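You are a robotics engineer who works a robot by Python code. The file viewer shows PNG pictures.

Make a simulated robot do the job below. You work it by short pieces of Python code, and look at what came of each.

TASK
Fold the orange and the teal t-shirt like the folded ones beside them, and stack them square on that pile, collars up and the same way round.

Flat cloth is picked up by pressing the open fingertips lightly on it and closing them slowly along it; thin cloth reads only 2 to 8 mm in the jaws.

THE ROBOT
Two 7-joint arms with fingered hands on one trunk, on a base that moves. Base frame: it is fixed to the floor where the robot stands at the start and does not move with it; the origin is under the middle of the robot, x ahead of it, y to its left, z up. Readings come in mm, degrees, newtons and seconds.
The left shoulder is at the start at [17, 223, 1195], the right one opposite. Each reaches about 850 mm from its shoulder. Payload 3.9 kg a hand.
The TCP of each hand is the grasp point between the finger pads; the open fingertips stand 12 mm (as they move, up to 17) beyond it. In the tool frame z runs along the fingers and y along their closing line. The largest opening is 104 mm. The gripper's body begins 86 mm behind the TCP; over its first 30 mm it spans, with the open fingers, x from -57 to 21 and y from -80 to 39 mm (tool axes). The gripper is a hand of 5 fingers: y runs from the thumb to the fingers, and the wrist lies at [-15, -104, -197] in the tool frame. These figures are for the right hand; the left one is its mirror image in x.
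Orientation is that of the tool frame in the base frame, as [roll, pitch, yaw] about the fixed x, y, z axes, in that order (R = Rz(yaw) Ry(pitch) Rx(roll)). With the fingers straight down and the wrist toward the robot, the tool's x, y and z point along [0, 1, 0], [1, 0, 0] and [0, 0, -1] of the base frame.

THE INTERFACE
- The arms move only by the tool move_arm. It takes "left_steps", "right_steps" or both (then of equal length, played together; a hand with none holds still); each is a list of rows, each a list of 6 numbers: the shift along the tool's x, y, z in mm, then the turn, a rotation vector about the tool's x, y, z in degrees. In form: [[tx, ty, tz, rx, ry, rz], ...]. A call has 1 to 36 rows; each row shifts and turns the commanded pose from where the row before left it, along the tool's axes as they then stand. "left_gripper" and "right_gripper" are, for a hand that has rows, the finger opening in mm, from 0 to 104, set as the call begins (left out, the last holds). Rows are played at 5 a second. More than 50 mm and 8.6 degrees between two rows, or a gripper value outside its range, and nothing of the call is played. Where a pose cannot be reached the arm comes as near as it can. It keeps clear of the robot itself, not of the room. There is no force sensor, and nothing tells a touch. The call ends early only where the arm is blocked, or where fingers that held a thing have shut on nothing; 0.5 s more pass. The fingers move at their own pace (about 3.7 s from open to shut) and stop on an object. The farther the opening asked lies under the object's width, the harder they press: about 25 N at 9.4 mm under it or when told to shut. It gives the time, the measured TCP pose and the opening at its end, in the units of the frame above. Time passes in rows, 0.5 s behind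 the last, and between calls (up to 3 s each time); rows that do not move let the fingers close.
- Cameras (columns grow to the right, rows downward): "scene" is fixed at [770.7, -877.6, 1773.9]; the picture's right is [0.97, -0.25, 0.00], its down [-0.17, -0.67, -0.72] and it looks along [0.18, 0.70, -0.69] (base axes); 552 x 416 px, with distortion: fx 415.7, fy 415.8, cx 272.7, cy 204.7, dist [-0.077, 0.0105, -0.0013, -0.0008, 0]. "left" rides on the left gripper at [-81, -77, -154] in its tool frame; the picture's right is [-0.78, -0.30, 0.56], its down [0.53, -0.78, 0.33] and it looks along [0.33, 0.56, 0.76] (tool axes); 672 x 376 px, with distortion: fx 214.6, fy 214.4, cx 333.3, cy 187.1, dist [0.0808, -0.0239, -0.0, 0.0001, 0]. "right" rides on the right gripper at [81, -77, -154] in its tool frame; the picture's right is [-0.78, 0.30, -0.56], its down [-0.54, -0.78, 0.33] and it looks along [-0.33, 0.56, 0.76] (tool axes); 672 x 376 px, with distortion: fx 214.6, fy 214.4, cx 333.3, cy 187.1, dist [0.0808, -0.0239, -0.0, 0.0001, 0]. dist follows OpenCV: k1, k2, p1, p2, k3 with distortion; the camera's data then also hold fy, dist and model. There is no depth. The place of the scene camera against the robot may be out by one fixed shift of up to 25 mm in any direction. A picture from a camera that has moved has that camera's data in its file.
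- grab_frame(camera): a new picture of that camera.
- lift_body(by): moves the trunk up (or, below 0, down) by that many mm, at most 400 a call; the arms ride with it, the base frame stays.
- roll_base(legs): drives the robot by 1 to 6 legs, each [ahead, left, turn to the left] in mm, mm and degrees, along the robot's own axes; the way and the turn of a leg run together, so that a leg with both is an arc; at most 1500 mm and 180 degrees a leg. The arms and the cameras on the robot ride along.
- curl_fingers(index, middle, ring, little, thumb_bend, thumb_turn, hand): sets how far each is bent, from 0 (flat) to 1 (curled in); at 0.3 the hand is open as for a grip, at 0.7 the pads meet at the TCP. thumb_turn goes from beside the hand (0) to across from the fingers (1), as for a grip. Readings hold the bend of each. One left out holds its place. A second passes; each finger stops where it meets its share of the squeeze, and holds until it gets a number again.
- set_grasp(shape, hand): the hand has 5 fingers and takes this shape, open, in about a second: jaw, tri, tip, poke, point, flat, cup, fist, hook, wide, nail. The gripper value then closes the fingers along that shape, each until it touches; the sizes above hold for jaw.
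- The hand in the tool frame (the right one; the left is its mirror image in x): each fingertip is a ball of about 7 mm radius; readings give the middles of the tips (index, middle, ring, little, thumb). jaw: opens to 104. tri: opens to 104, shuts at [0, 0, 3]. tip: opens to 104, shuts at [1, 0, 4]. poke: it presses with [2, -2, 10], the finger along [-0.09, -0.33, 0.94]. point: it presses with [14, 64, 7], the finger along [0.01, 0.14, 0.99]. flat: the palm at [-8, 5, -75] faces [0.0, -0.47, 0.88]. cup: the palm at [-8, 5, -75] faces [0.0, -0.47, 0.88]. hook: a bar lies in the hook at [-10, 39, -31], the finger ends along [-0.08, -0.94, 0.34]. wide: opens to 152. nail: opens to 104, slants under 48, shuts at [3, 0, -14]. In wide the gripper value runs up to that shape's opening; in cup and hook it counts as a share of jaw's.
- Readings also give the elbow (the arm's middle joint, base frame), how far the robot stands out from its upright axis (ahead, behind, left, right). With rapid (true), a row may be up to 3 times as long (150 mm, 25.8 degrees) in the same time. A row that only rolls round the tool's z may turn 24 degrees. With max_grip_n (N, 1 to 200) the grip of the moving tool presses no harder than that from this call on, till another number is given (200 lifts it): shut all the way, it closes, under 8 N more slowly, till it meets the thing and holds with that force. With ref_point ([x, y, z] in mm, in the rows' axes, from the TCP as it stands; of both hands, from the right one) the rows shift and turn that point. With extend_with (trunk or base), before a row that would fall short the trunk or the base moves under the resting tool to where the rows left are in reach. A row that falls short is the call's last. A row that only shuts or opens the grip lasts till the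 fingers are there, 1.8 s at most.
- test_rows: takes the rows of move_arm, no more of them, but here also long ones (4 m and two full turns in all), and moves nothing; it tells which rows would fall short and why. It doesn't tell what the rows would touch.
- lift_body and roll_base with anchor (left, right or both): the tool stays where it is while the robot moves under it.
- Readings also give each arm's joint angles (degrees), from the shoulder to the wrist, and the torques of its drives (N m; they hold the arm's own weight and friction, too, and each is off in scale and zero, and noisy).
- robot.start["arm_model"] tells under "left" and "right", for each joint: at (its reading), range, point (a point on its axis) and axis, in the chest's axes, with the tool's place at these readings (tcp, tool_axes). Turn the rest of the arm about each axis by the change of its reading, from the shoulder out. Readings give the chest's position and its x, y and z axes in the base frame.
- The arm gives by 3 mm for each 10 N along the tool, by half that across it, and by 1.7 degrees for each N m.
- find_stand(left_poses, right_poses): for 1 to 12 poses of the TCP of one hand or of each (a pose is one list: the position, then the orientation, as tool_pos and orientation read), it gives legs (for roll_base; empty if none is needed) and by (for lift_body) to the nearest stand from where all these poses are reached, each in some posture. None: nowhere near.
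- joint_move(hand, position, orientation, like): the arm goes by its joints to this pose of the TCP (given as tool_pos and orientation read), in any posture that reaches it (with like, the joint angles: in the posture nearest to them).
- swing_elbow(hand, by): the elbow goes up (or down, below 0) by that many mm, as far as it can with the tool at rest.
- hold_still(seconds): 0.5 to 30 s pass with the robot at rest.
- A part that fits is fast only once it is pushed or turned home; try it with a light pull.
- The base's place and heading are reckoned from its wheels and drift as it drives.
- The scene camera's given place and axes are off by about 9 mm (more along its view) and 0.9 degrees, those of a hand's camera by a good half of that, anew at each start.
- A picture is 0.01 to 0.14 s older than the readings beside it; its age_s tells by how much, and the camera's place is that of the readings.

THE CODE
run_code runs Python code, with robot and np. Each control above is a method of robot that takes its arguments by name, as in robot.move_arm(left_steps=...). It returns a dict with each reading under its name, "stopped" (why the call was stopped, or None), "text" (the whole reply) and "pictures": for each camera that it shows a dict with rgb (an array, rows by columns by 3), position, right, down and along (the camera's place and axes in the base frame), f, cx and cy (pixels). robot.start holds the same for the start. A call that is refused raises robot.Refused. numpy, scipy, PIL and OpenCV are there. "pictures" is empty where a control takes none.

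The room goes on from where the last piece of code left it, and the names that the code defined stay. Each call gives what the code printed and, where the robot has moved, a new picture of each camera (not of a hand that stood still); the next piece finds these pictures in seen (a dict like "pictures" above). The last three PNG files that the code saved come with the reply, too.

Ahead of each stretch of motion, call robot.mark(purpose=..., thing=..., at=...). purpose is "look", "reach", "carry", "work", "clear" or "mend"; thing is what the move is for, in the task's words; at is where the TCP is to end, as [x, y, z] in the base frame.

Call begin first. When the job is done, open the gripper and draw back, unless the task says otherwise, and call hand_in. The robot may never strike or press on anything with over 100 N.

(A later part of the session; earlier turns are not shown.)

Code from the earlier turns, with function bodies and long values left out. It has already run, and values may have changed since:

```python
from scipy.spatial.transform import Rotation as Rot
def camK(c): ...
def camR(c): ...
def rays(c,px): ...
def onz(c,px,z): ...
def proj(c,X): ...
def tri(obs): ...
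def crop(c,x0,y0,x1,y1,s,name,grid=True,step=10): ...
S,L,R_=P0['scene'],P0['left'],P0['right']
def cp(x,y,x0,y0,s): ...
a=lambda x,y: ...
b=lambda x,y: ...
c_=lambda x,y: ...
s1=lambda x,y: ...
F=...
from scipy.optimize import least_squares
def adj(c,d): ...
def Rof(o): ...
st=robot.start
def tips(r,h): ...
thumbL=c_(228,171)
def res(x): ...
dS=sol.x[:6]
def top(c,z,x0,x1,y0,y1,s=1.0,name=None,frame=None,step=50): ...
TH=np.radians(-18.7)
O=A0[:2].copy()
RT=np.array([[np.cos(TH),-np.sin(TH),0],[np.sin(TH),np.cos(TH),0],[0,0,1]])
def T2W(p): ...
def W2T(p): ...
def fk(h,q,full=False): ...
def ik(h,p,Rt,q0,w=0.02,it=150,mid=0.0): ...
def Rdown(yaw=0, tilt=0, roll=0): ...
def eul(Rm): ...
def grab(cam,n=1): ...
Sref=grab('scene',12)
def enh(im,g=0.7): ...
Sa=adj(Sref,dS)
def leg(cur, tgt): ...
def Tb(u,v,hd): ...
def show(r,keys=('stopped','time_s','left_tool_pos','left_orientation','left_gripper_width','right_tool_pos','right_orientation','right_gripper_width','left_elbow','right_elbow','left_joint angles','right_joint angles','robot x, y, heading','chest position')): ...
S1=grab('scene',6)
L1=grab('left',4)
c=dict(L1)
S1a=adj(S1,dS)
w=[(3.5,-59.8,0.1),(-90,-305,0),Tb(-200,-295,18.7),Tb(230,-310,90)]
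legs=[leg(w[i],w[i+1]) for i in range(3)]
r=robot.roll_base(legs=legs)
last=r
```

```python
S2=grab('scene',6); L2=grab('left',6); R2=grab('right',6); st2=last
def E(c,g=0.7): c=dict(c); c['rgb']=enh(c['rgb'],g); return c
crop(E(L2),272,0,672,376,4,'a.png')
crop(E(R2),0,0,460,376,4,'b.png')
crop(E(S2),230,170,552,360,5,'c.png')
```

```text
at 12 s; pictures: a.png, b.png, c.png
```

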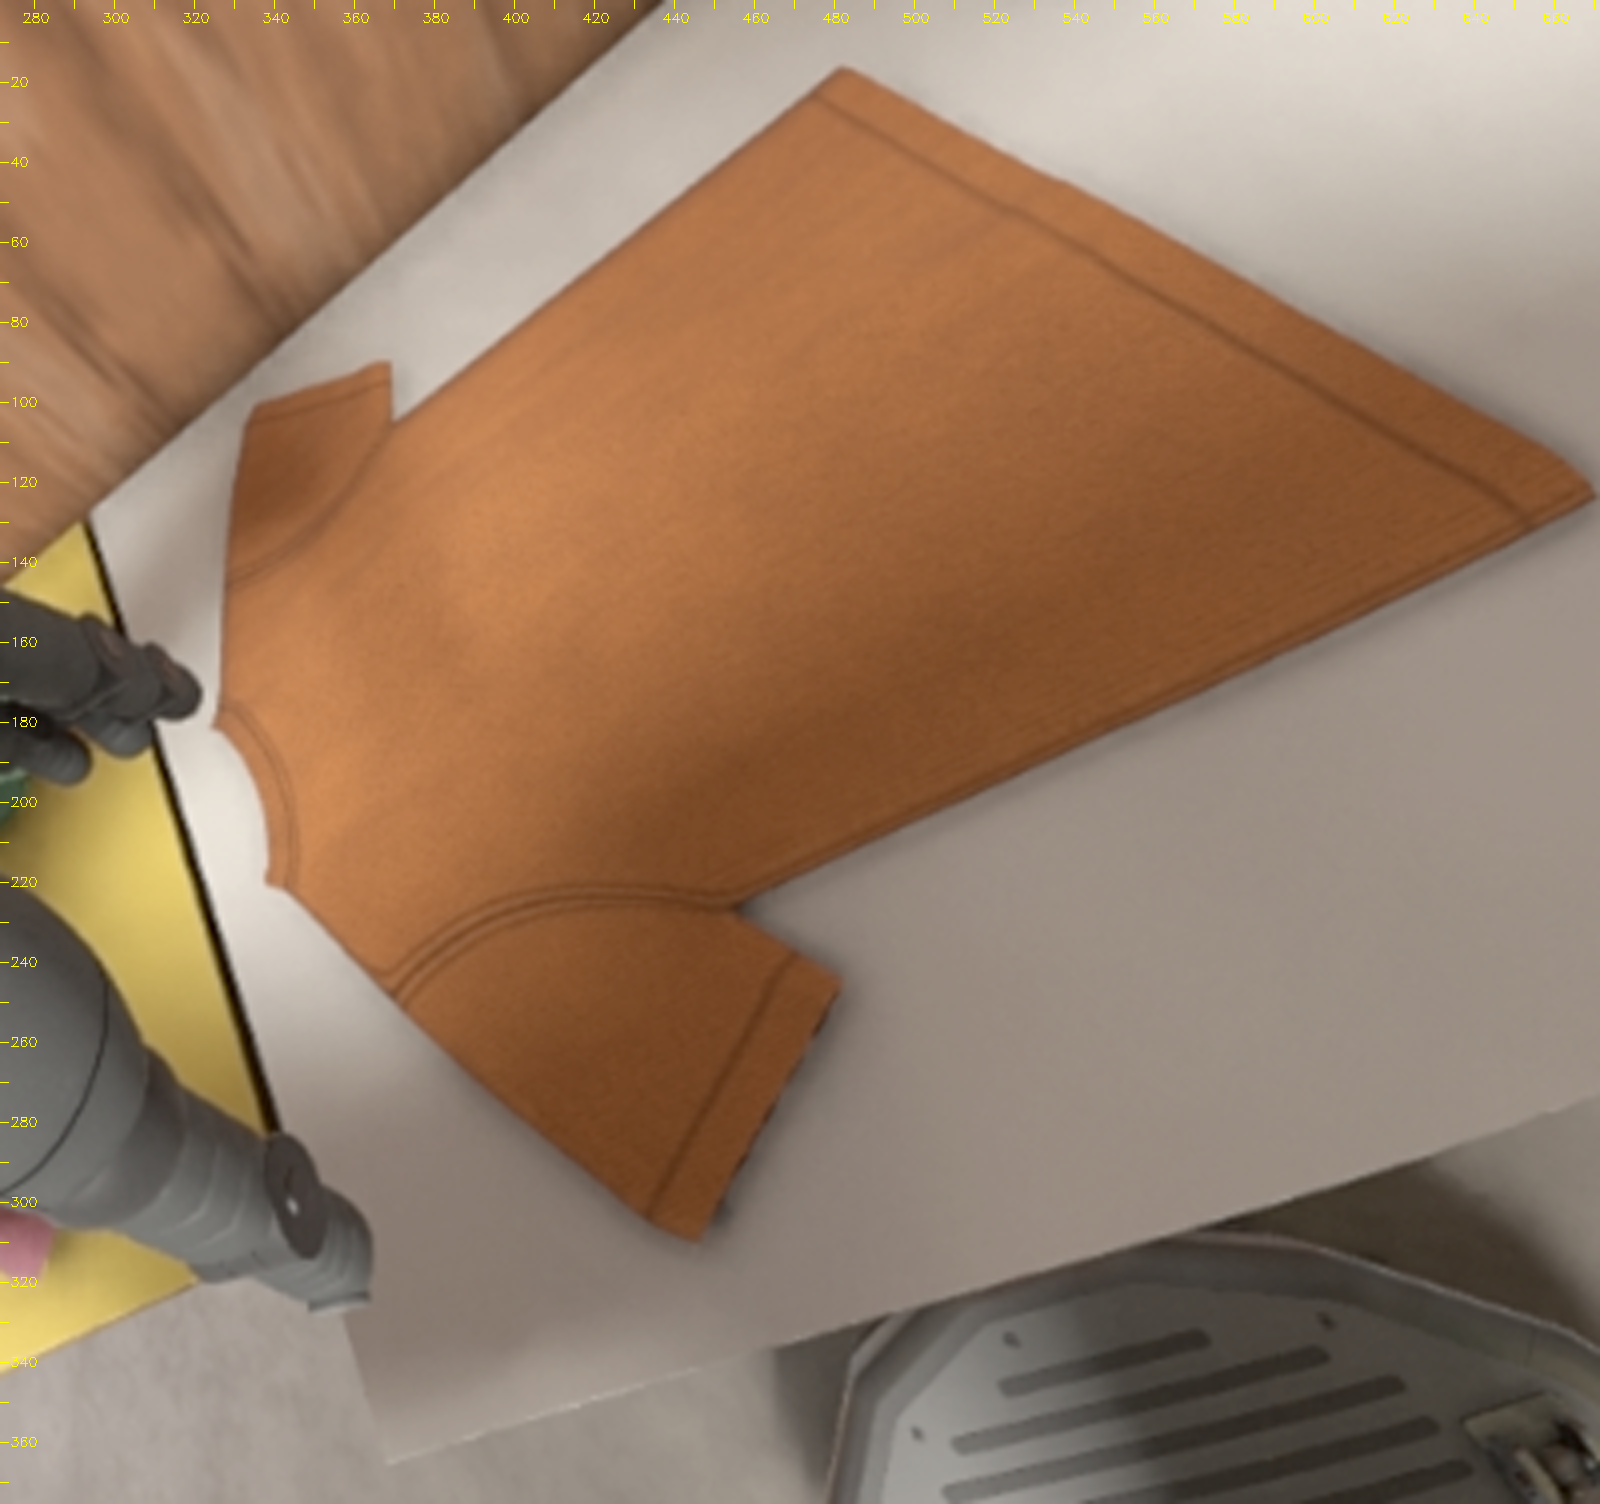

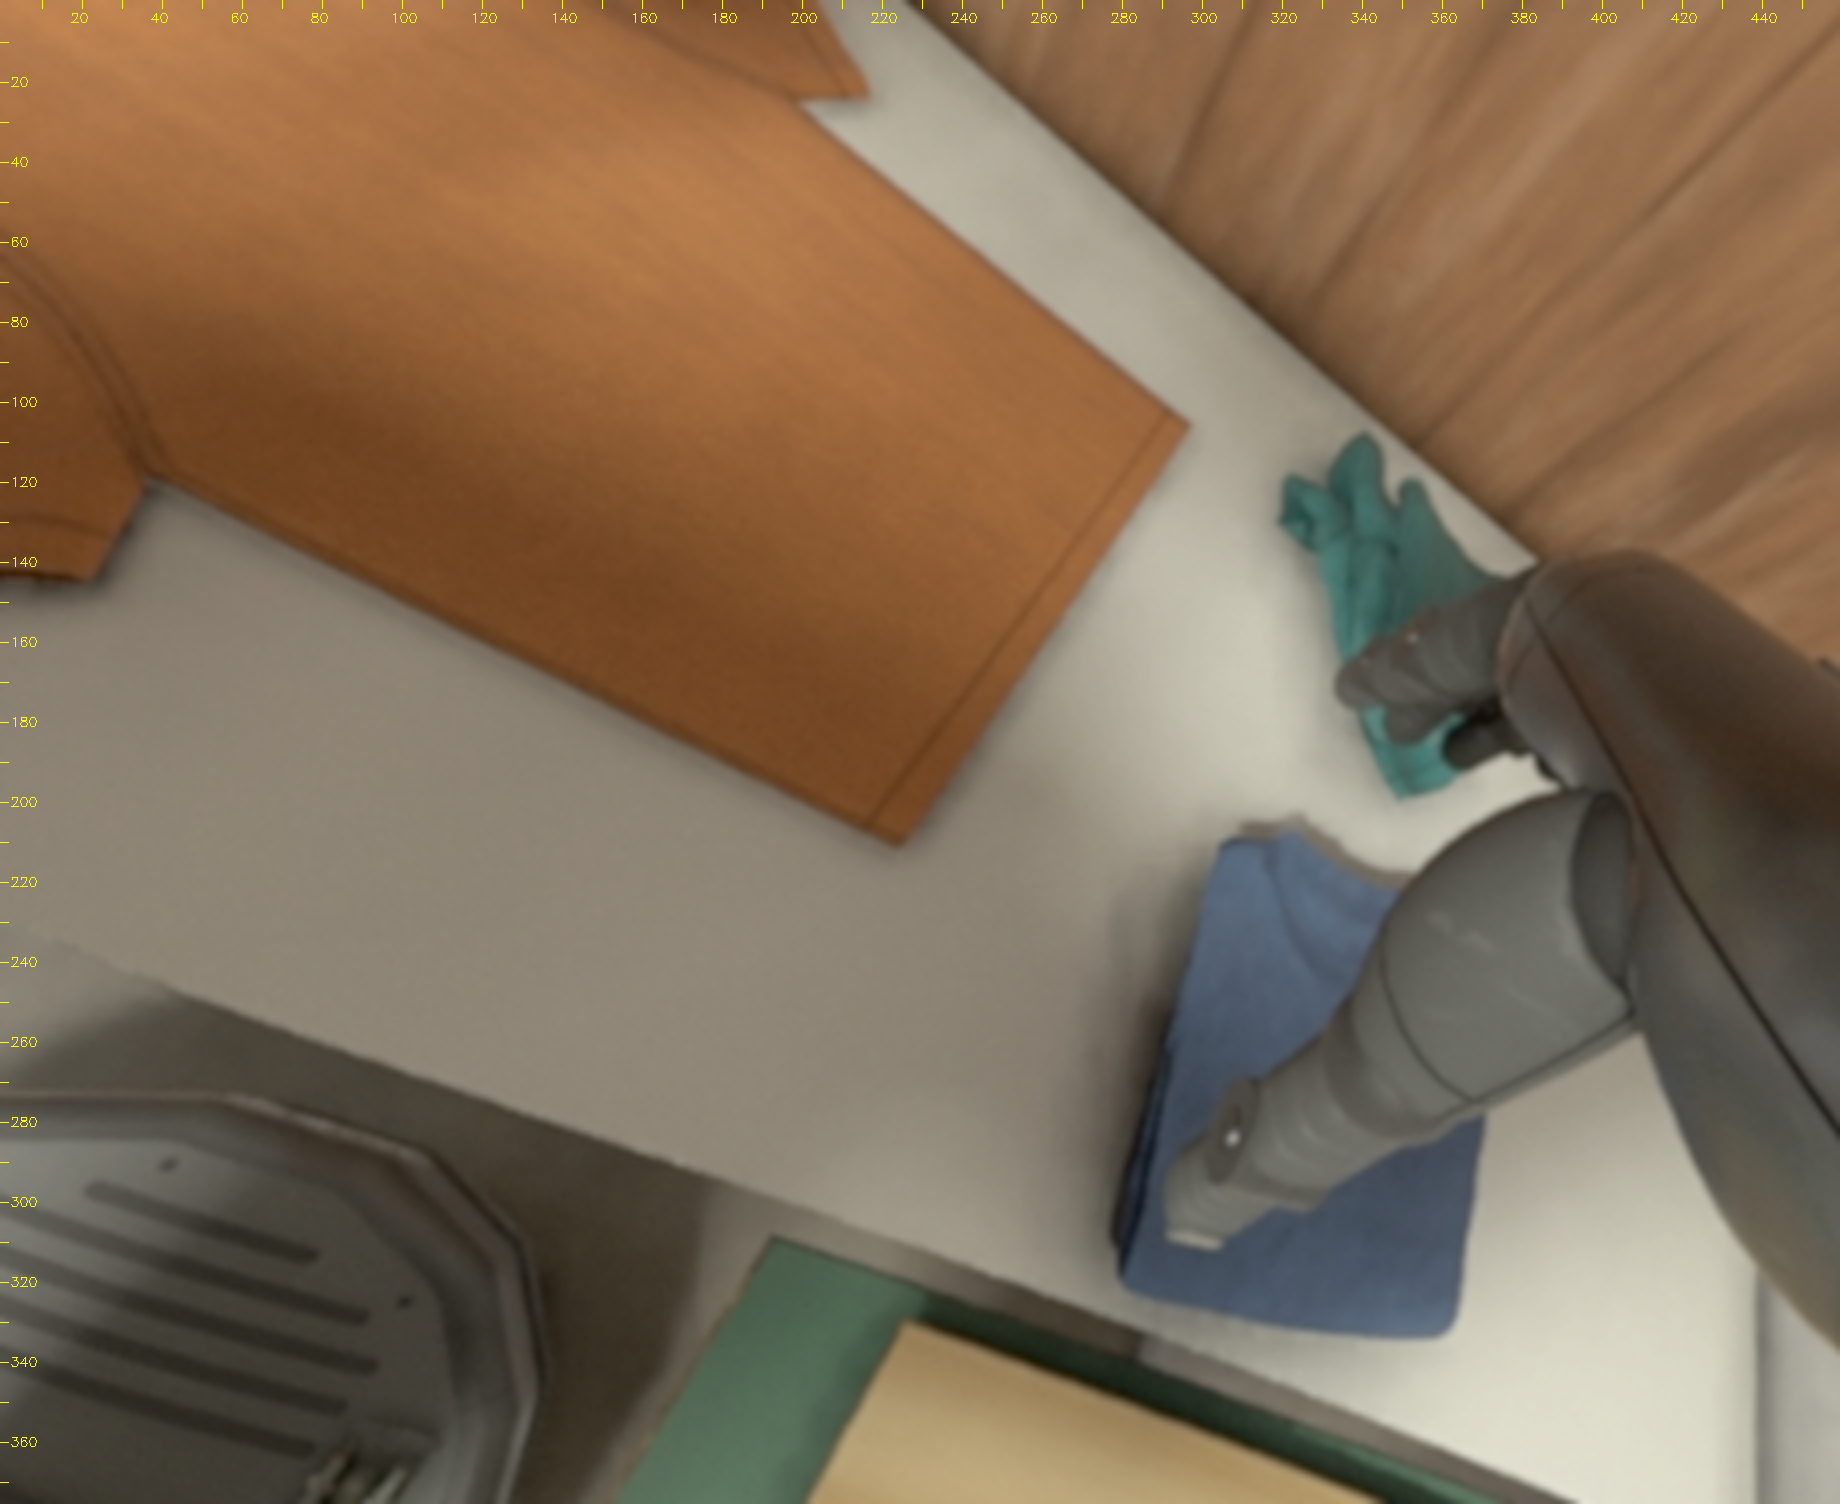

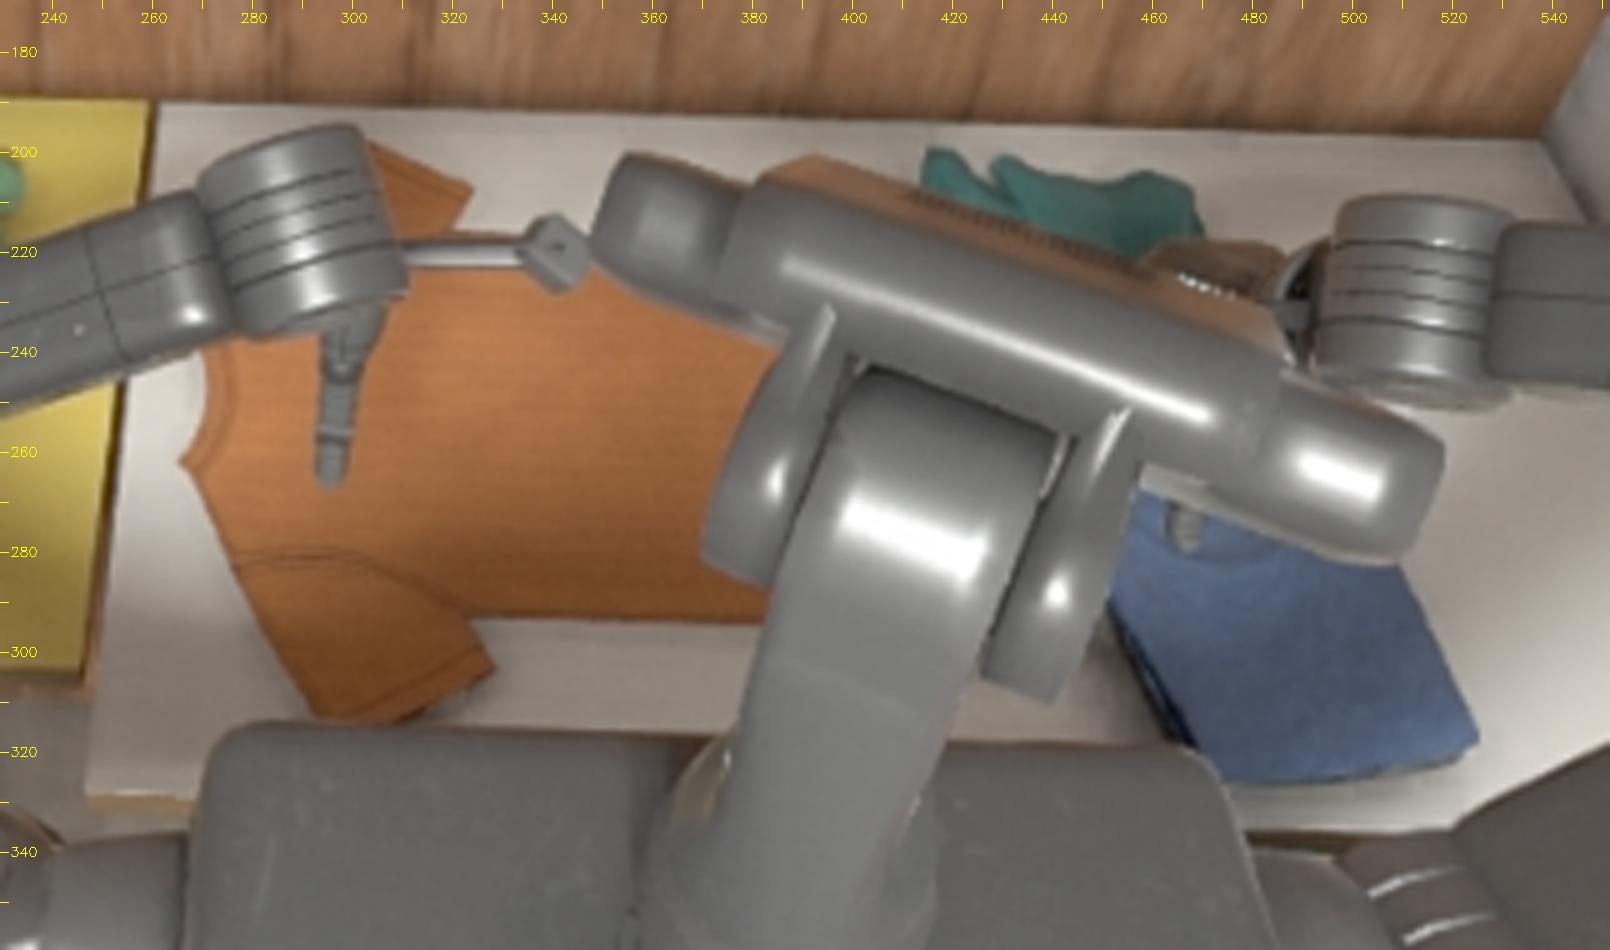

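```python
l2=lambda x,y:cp(x,y,272,0,4); r2=lambda x,y:cp(x,y,0,0,4); l1=lambda x,y:cp(x,y,0,0,2)
G={k:dict(v) for k,v in F.items() if k!='sock1 toeB'}
G['wcorner'].update(L=l2(388,1465))
G['far sleeve top'].update(L=l2(251,407),m=l1(574,128))
G['near sleeve top'].update(L=l2(699,1244))
G['near sleeve bot'].update(L=l2(843,982),R=r2(90,581))
G['near hem'].update(L=l2(1597,494),R=r2(903,848))
G['neck far'].update(L=l2(212,724))
G['ywall'].update(L=l2(81,519),m=l1(555,202))
G['far hem']=dict(s=s1(805,243),L=l2(843,65),R=r2(1191,425))
G['far sleeve bot']=dict(s=s1(476,189),L=l2(390,361),R=r2(871,97))
G['far pit']=dict(s=s1(455,231),L=l2(393,423),R=r2(799,102))
G['near pit']=dict(s=s1(471,617),L=l2(738,905),R=r2(146,481))
G['neck near']=dict(s=s1(177,461),L=l2(265,883))
G['sock2 toeA'].update(m=l1(875,498)); G['sock2 toeB'].update(m=l1(917,462)); G['sock2 cuffL'].update(m=l1(609,409))
G['sock1 cuffL'].update(m=l1(609,543)); G['sock1 cuffR'].update(m=l1(608,481))
def mount(c,d):
    # d: shift and turn in the camera's own axes
    Rm=camR(c); n=dict(c); n['position']=np.asarray(c['position'])+d[:3]@Rm
    n['right'],n['down'],n['along']=Rot.from_rotvec(np.radians(d[3:6])).as_matrix()@Rm; return n
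def odo(c,d,ctr):
    Rz=Rot.from_euler('z',d[2],degrees=True).as_matrix(); n=dict(c)
    n['position']=Rz@(np.asarray(c['position'])-ctr)+ctr+np.r_[d[:2],0]
    n['right'],n['down'],n['along']=camR(c)@Rz.T; return n
keys=list(G); ctr=np.array([962.8,-690.4,0])
def res(x):
    z=x[18]; od=x[19:22]
    cs={'s':adj(S,x[0:6]),'l':mount(L,x[6:12]),'r':mount(R_,x[12:18]),'m':odo(mount(L1,x[6:12]),x[22:25],np.zeros(3)),'L':odo(mount(L2,x[6:12]),od,ctr),'R':odo(mount(R2,x[12:18]),od,ctr)}
    r=[]
    for i,k in enumerate(keys):
        X=np.r_[x[25+2*i:27+2*i],z+(0 if 'corner' in k or 'wall' in k else 3)]
        for n,p in G[k].items(): r+=list((proj(cs[n],X)[0]-p)/0.6)
    r+=list((proj(cs['s'],tips(st,'left')[4])[0]-thumbL)/1.0)
    Rz=Rot.from_euler('z',od[2],degrees=True).as_matrix()
    for h,p in(('left',s1(330,470)),('right',s1(1187,535))):
        X=Rz@(tips(st2,h)[4]-ctr)+ctr+np.r_[od[:2],0]; r+=list((proj(cs['s'],X)[0]-p)/1.0)
    r+=list(x[0:3]/15)+list(x[3:6]/0.6)+list(x[6:9]/3)+list(x[9:12]/.35)+list(x[12:15]/3)+list(x[15:18]/.35)+list(x[22:25]/[2,2,.15])
    return np.array(r)
x0=np.r_[dS,np.zeros(12),805,np.zeros(6),np.concatenate([onz(Sa,G[k]['s'],805)[0,:2] for k in keys])]
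so=least_squares(res,x0,loss='soft_l1'); x=so.x
np.set_printoptions(suppress=True,linewidth=160)
print(np.round(x[:25],2),so.cost); print(np.round(so.fun,1))
print('sd',np.round(np.sqrt(np.diag(np.linalg.inv(so.jac.T@so.jac)))[:25],2))
for i,k in enumerate(keys): print(k,np.round(W2T(np.r_[x[25+2*i:27+2*i],0])[:2]))
for k in keys:
    if 'L' in G[k] and 'R' in G[k]: print(k,*tri([(L2,G[k]['L']),(R2,G[k]['R'])]))
```

```text
[  5.08   3.09  -3.31   0.25   0.68  -1.17   3.94  -1.07  12.94   0.49  -0.39   0.16   3.65   0.9   -0.48   0.02  -0.01  -0.19 802.69  -1.14   5.76   1.28
  -0.16  -0.1    0.07] 22.9098480217652
[-0.5  0.5 -0.3  0.3  0.3  0.2 -0.3  0.1  0.  -0.2 -0.1 -0.1 -0.5 -0.1  0.7 -0.7 -0.1 -0.2  0.  -0.3  0.1  0.3  0.2 -0.4  0.3  0.1  0.3  0.3  1.1 -0.  -2.3
  0.1 -0.2 -0.7 -0.   0.   0.3 -0.1 -0.  -0.1  0.1  0.  -0.4 -0.7  1.4 -1.4 -0.1  0.3 -0.1  0.3 -0.5 -0.   0.4  0.2 -0.   0.2  0.1  0.1 -0.3  0.2  0.  -0.
  0.2  0.5 -1.6  0.8 -0.1 -0.8 -0.2  0.4 -0.2 -0.5  0.1  0.4 -0.1 -0.3 -0.3  0.4 -0.1 -0.  -0.  -0.4  0.1 -0.3  0.6  0.8  0.2 -0.2 -0.5 -0.5 -0.3  0.5  0.1
  0.1 -0.2  0.5  0.7  0.2 -0.3  0.4  0.6  0.4  0.6 -0.7  0.1 -0.2  1.5 -1.5 -0.9 -0.7 -0.   0.5 -0.3  2.   0.7 -0.2 -0.2  0.1  0.1 -0.1  1.   0.8  0.4 -0.1
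  0.3  0.1  0.3  0.2 -0.2  0.4  1.1 -1.9  1.3 -0.4  4.3  1.4 -1.1  0.5  1.2  0.3 -0.2  0.  -0.  -0.5 -0.1 -0.1  0.5]
sd [8.78 7.4  5.97 0.24 0.21 0.32 2.3  2.03 2.69 0.22 0.22 0.22 2.83 2.08 2.41 0.22 0.21 0.27 3.66 7.54 4.93 0.22 0.65 1.14 0.1 ]
sock2 toeA [-521.  161.]
sock2 toeB [-499.  129.]
sock2 cuffL [-398.  414.]
sock2 cuffR [-336.  416.]
sock1 cuffL [-538.  412.]
sock1 cuffR [-478.  412.]
ycorner [-13.  75.]
wcorner [-5.  2.]
far sleeve top [133. 507.]
near sleeve top [130.  31.]
near sleeve bot [212.  83.]
near hem [426. 118.]
ywall [-11. 542.]
neck far [ 31. 319.]
far hem [427. 415.]
far sleeve bot [213. 457.]
far pit [199. 418.]
near pit [198. 115.]
neck near [ 29. 219.]
near sleeve bot [1088.43166612 -322.09979331  807.59412301] [0.6, 0.6]
near hem [1297.70648536 -364.72753607  821.04550235] [0.2, 0.2]
far hem [1395.06083199  -96.66282008  825.0825835 ] [5.1, 5.1]
far sleeve bot [1216.83609704   23.05957911  816.24965956] [7.2, 7.2]
far pit [1190.73462098    0.72874581  808.51282449] [5.6, 5.6]
near pit [1088.06177164 -286.85973661  808.97659756] [1.4, 1.4]
at 12 s; pictures: none, as the robot has not moved
```

```python
tipobs={'left':[l2(174,694),l2(125,730),l2(64,758)],'right':[r2(1361,685),r2(1410,716),r2(1469,743)]}
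def res(x):
    z=x[18]; od=x[19:22]
    cs={'s':adj(S,x[0:6]),'l':mount(L,x[6:12]),'r':mount(R_,x[12:18]),'m':odo(mount(L1,x[6:12]),x[22:25],np.zeros(3)),'L':odo(mount(L2,x[6:12]),od,ctr),'R':odo(mount(R2,x[12:18]),od,ctr)}
    r=[]
    for i,k in enumerate(keys):
        X=np.r_[x[25+2*i:27+2*i],z+(0 if 'corner' in k or 'wall' in k else 3)]
        for n,p in G[k].items(): r+=list((proj(cs[n],X)[0]-p)/0.6)
    r+=list((proj(cs['s'],tips(st,'left')[4])[0]-thumbL)/1.0)
    Rz=Rot.from_euler('z',od[2],degrees=True).as_matrix()
    for h,p in(('left',s1(330,470)),('right',s1(1187,535))):
        X=Rz@(tips(st2,h)[4]-ctr)+ctr+np.r_[od[:2],0]; r+=list((proj(cs['s'],X)[0]-p)/1.0)
    for h,c,d in(('left',L2,x[6:12]),('right',R2,x[12:18])):
        r+=list(((proj(mount(c,d),tips(st2,h)[:3])-tipobs[h])/2.0).ravel())
    r+=list(x[0:3]/15)+list(x[3:6]/0.6)+list(x[6:9]/[3,3,9])+list(x[9:12]/.35)+list(x[12:15]/[3,3,9])+list(x[15:18]/.35)+list(x[22:25]/[2,2,.15])
    return np.array(r)
so=least_squares(res,x,loss='soft_l1'); x=so.x; XB=x.copy()
print(np.round(x[:25],2),so.cost); print(np.round(so.fun[-40:],1))
print('sd',np.round(np.sqrt(np.diag(np.linalg.inv(so.jac.T@so.jac)))[:25],2))
PT={k:W2T(np.r_[x[25+2*i:27+2*i],0])[:2] for i,k in enumerate(keys)}
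for k in keys[6:]: print(k,np.round(PT[k]))
MT={'left':x[6:12].copy(),'right':x[12:18].copy()}; dS=x[:6].copy(); ZT=x[18]
# table frame <-> present wheel frame
def setframe(o,th):
    global FO,FR,FTH
    FTH=th; FO=np.r_[o[:2],0.]; FR=Rot.from_euler('z',th,degrees=True).as_matrix()
def T2B(p): return np.asarray(p,float)@FR.T+FO
def B2T(p): return (np.asarray(p,float)-FO)@FR
od=x[19:22]; Rz=Rot.from_euler('z',od[2],degrees=True).as_matrix()
setframe(Rz.T@(np.r_[O,0]-ctr-np.r_[od[:2],0])+ctr,np.degrees(TH)-od[2])
def camT(c,h):
    if h=='scene': c=adj(c,dS); n=dict(c); n['position']=W2T(c['position']); n['right'],n['down'],n['along']=camR(c)@RT; return n
    c=mount(c,MT[h]); n=dict(c); n['position']=B2T(c['position']); n['right'],n['down'],n['along']=camR(c)@FR; return n
print('robot',B2T([962.8,-690.4,0]),69.6-FTH)
St=camT(Sref,'scene'); Rt2=camT(R2,'right'); Lt2=camT(L2,'left')
for n,ps,pr in [('near left',cp(688,1268,395,185,9),r2(1126,1285)),('near right',cp(1175,1195,395,185,9),r2(1452,1330)),('far left',cp(449,792,395,185,9),r2(1224,846)),('neck left',cp(520,733,395,185,9),r2(1292,832))]:
    X,e=tri([(St,ps),(Rt2,pr)]); print(n,np.round(X),e)
_=top(E(St),832,520,800,-30,270,4,'a.png',step=20)
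_=top(E(Lt2),ZT+3,-30,480,-20,560,2,'b.png')
```

```text
[  1.22  -0.53  -1.24   0.14   0.66  -1.46   5.16  -0.68  13.85   0.31  -0.53  -0.     4.81   4.78   0.98   0.03   0.07  -0.54 800.11  -2.13   0.88   1.25
  -0.43  -0.24   0.07] 23.347964946041625
[-0.1  0.6  0.2  0.2 -0.2 -0.4 -0.6 -0.1 -0.1  0.3  0.1 -0.1  0.   0.3  0.2  0.3  1.1 -0.1  1.1  0.1 -0.  -0.1  0.2  1.1 -2.4  1.7 -0.2  1.5  0.9 -1.5 -0.
  1.6  1.6  0.1  0.1  0.2 -1.5 -0.2 -0.1  0.4]
sd [8.32 6.47 5.5  0.22 0.2  0.28 1.4  1.21 2.5  0.21 0.21 0.19 1.54 1.66 2.53 0.22 0.2  0.24 3.59 6.89 4.01 0.22 0.65 1.13 0.1 ]
ycorner [-12.  71.]
wcorner [-4. -2.]
far sleeve top [137. 504.]
near sleeve top [132.  26.]
near sleeve bot [214.  78.]
near hem [429. 112.]
ywall [ -7. 539.]
neck far [ 33. 316.]
far hem [432. 410.]
far sleeve bot [217. 453.]
far pit [202. 415.]
near pit [200. 110.]
neck near [ 31. 216.]
robot [ 219.717166   -313.33944073    0.        ] 89.54529146767297
near left [572.   3. 832.] [1.5, 1.5]
near right [722.  29. 832.] [0.6, 0.6]
far left [541. 167. 835.] [0.5, 0.5]
neck left [571. 194. 832.] [0.5, 0.5]
at 12 s; pictures: a.png, b.png
```

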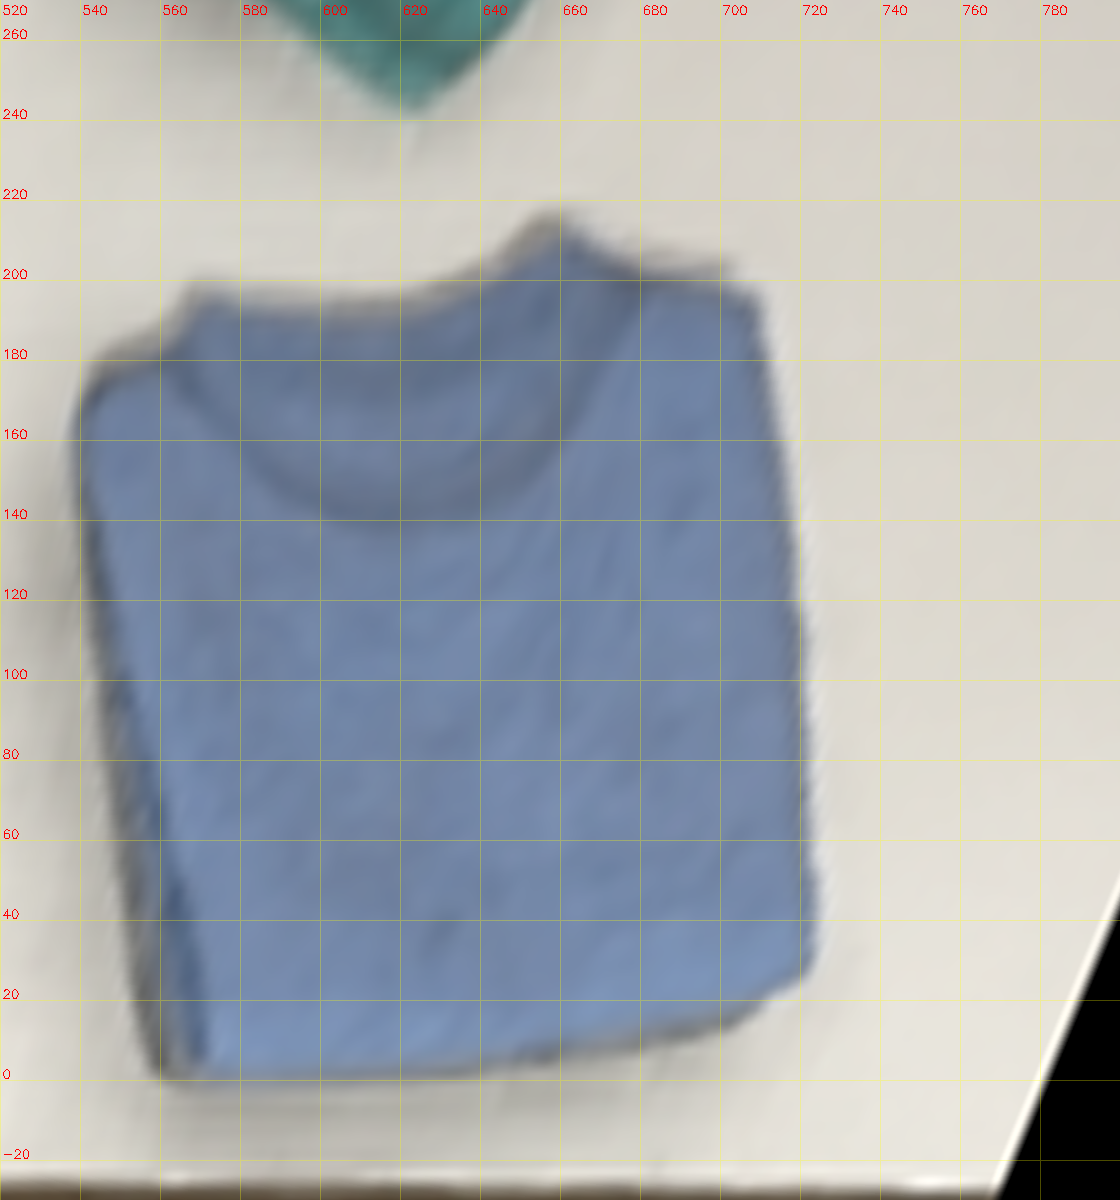

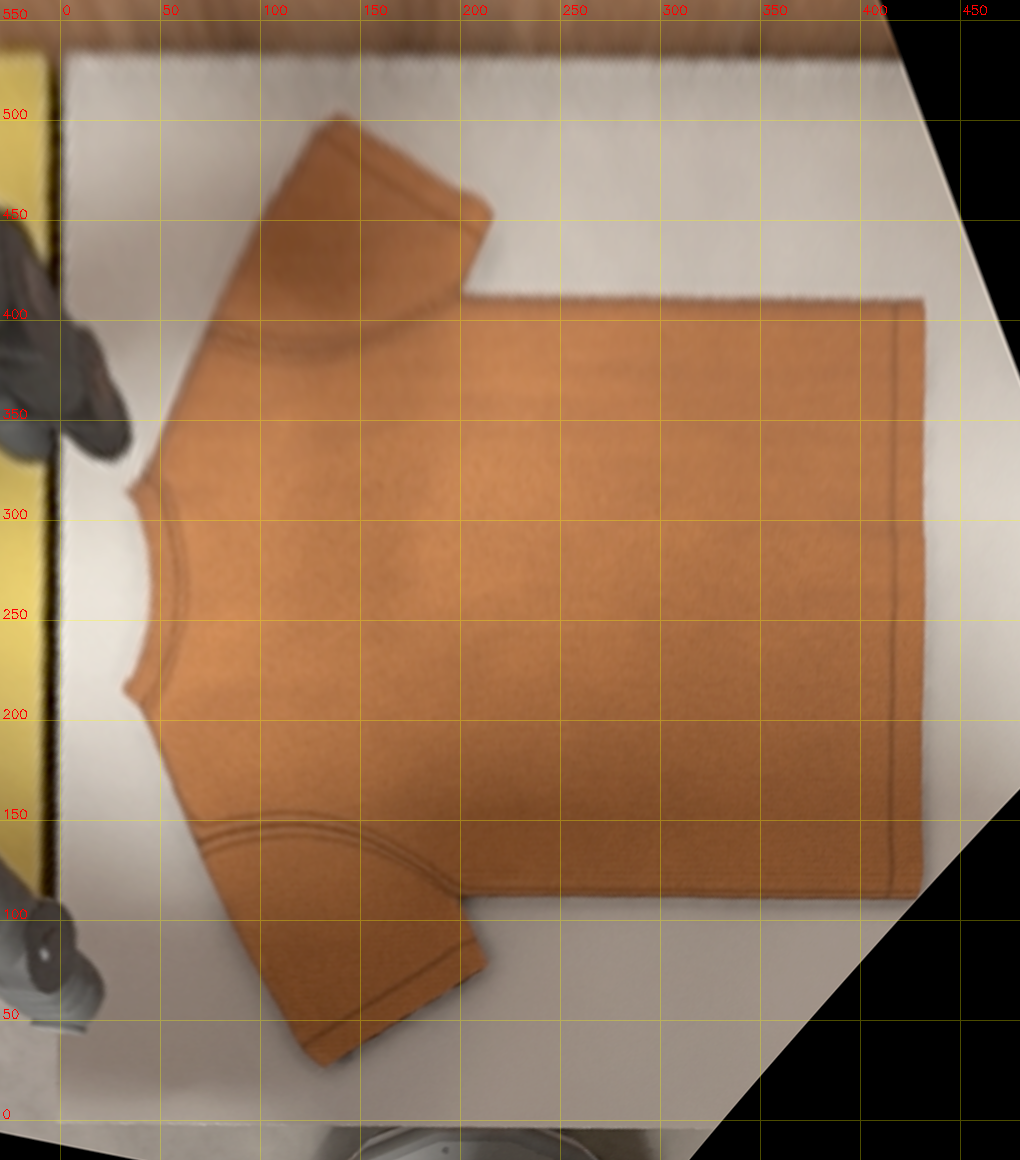

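```python
from scipy.spatial.transform import Slerp, RotationSpline
from scipy.interpolate import PchipInterpolator
def RT_(yaw=0,tilt=0,roll=0): return Rdown(90+yaw,tilt,roll)
def pose(u,v,z,yaw=0,tilt=0,roll=0): return (np.array([u,v,z],float),RT_(yaw,tilt,roll))
CMD={}
def meas(r,h): return (B2T(r[h+'_tool_pos']),FR.T@Rof(r[h+'_orientation']))
def sync(r,hs=('left','right')):
    for h in hs: CMD[h]=(np.array(r[h+'_tool_pos'],float),Rof(r[h+'_orientation']))
def cmdT(h): return (B2T(CMD[h][0]),FR.T@CMD[h][1])
def ang(Rm):
    B=np.array([[0,1,0],[1,0,0],[0,0,-1.]]).T
    y,ro,t=Rot.from_matrix(Rm@B.T).as_euler('ZXY',degrees=True); return np.array([(y-90+180)%360-180,-t,ro])
def cur(h): p,Rm=cmdT(h); return np.r_[p,ang(Rm)]
def path(h,keys,start=None):
    # keys: [(rows,[u,v,z,yaw,tilt,roll]),...] smooth through all of them
    t=[0]; K=[cur(h) if start is None else np.array(start,float)]
    for n,k in keys: t.append(t[-1]+n); K.append(np.r_[k,np.zeros(6-len(k))])
    K=np.array(K); t=np.array(t,float)
    f=PchipInterpolator(t,K) if len(t)>2 else (lambda s:K[0]+(K[1]-K[0])*(s/t[-1]))
    return [pose(*f(s)) for s in range(1,int(t[-1])+1)]
def rows(h,ps):
    p,Rm=CMD[h]; out=[]
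    for q,Q in ps:
        q=T2B(q); Q=FR@Q
        out.append([float(a) for a in np.r_[Rm.T@(q-p),Rot.from_matrix(Rm.T@Q).as_rotvec(degrees=True)]]); p,Rm=q,Q
    return out,(p,Rm)
def rep(r):
    print('t',r['time_s'],'stopped',r['stopped'])
    for h in('left','right'):
        p,Rm=meas(r,h); print(h,np.round(p,1),np.round(ang(Rm),1),'err',np.round(p-cmdT(h)[0],1),'w',r[h+'_gripper_width'],'elb',np.round(B2T(r[h+'_elbow'])),r[h+'_joint angles'])
    ex=[l for l in r['text'].split('\n') if not l.startswith(('left_','right_','time_s','trunk travel','robot x','stands out','chest '))]
    if ex: print(ex)
def go(left=None,right=None,lg=None,rg=None,test=False,**kw):
    global last
    a={};end={}
    for h,ps,g in(('left',left,lg),('right',right,rg)):
        if ps is not None:
            a[h+'_steps'],end[h]=rows(h,ps)
            A=np.array(a[h+'_steps']); m=(np.linalg.norm(A[:,:3],axis=1).max(),np.linalg.norm(A[:,3:],axis=1).max())
            if test: print(h,len(A),'max step',np.round(m,1))
            if g is not None and not test: a[h+'_gripper']=float(g)
    if test: print('\n'.join(l for l in robot.test_rows(**a)['text'].split('\n') if 'fingertips at' not in l)); return
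    r=robot.move_arm(**a,**kw); last=r; CMD.update(end); rep(r)
    if r['stopped'] or 'commanded pose is now' in r['text'] or 'short' in r['text']: print('!! resync'); sync(r,list(end))
    return r
def mark(p,thing,at): robot.mark(purpose=p,thing=thing,at=[float(a) for a in T2B(np.array(at[:3],float))])
def jmove(h,k,like):
    global last
    p,Rm=pose(*k); r=robot.joint_move(hand=h,position=[float(a) for a in T2B(p)],orientation=eul(FR@Rm),like=[float(a) for a in like]); last=r; sync(r,[h]); rep(r); return r
sync(last); print(cur('left'),cur('right'))
mark('reach','orange t-shirt',[409,134,870])
r=jmove('right',[450,125,975,0,0,0],[35,52,-58,112,28,-72,62])
```

```text
[ 118.05295716  107.52452618 1013.9          -0.25470853   -0.1           0.        ] [ 503.01507835   77.12016391 1021.5          -0.25470853   -0.            0.        ]
t 16.1 stopped None
left [ 118.9  108.5 1013.8] [-0.3 -0.2  0.1] err [ 0.8  0.9 -0.1] w 103.7 elb [-171.  -37. 1089.] [67.3, 34.2, -59.5, 126.6, 44.1, -106.8, 71.4]
right [450.5 124.9 974.7] [ 0.  -0.2  0.1] err [0. 0. 0.] w 103.7 elb [ 704. -140. 1077.] [51.5, 55.1, -46.7, 126.2, 45.7, -89.0, 54.9]
at 16 s; pictures: scene, right
```

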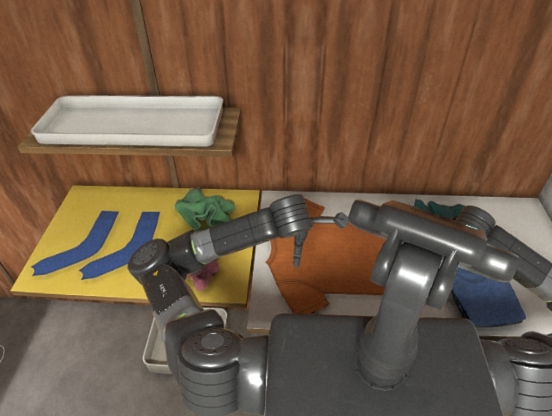

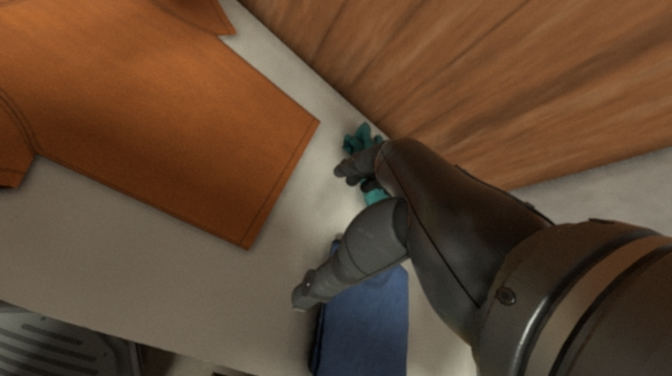

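```python
R3=grab('right',4); sync(last)
pl=path('left',[(13,[155,68,850,20,0,0])]); pr=path('right',[(13,[409,134,850,0,0,0])])
go(pl,pr,test=True)
mark('reach','orange t-shirt',[155,68,850])
r=go(pl,pr,32,32); st4=r
print(r['left_fingertips'],r['right_fingertips'],r['left_joint torques'],r['right_joint torques'])
L4=grab('left',4); R4=grab('right',4)
crop(E(L4),272,0,672,376,4,'a.png'); crop(E(R4),0,0,460,376,4,'b.png'); crop(E(R3),0,0,400,300,4,'c.png')
```

```text
left 13 max step [13.3  1.6]
right 13 max step [10.1  0. ]
every row is in reach
t 19.6 stopped None
left [155.3  67.5 850.7] [20.   0.   0.1] err [ 0.3 -0.5  0.7] w 33.3 elb [-123.  -57. 1006.] [52.6, 25.1, -79.9, 120.3, 18.6, -109.7, 99.2]
right [408.8 133.9 849.9] [0.  0.2 0.2] err [-0.2 -0.1 -0.1] w 33.5 elb [ 670. -145. 1015.] [39.7, 46.5, -55.8, 117.9, 25.6, -78.2, 59.1]
["left joints allow a turn about the tool's z of: [270.0, -60.0]", "right joints allow a turn about the tool's z of: [50.0, -220.0]"]
[[-6.6, 23.3, 3.9], [11.1, 22.5, 4.3], [27.3, 24.6, -0.2], [43.6, 25.5, -12.6], [0.3, -23.9, 3.0]] [[6.8, 23.1, 4.5], [-10.8, 22.9, 4.0], [-27.4, 24.0, 0.0], [-43.0, 25.6, -11.6], [-1.4, -24.5, 2.6]] [11.58, 0.08, 5.82, 4.14, -0.67, -0.17, 0.01] [10.7, 5.54, 5.15, 4.03, -0.58, 0.41, 0.08]
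at 20 s; pictures: scene, right, left, a.png, b.png, c.png
```

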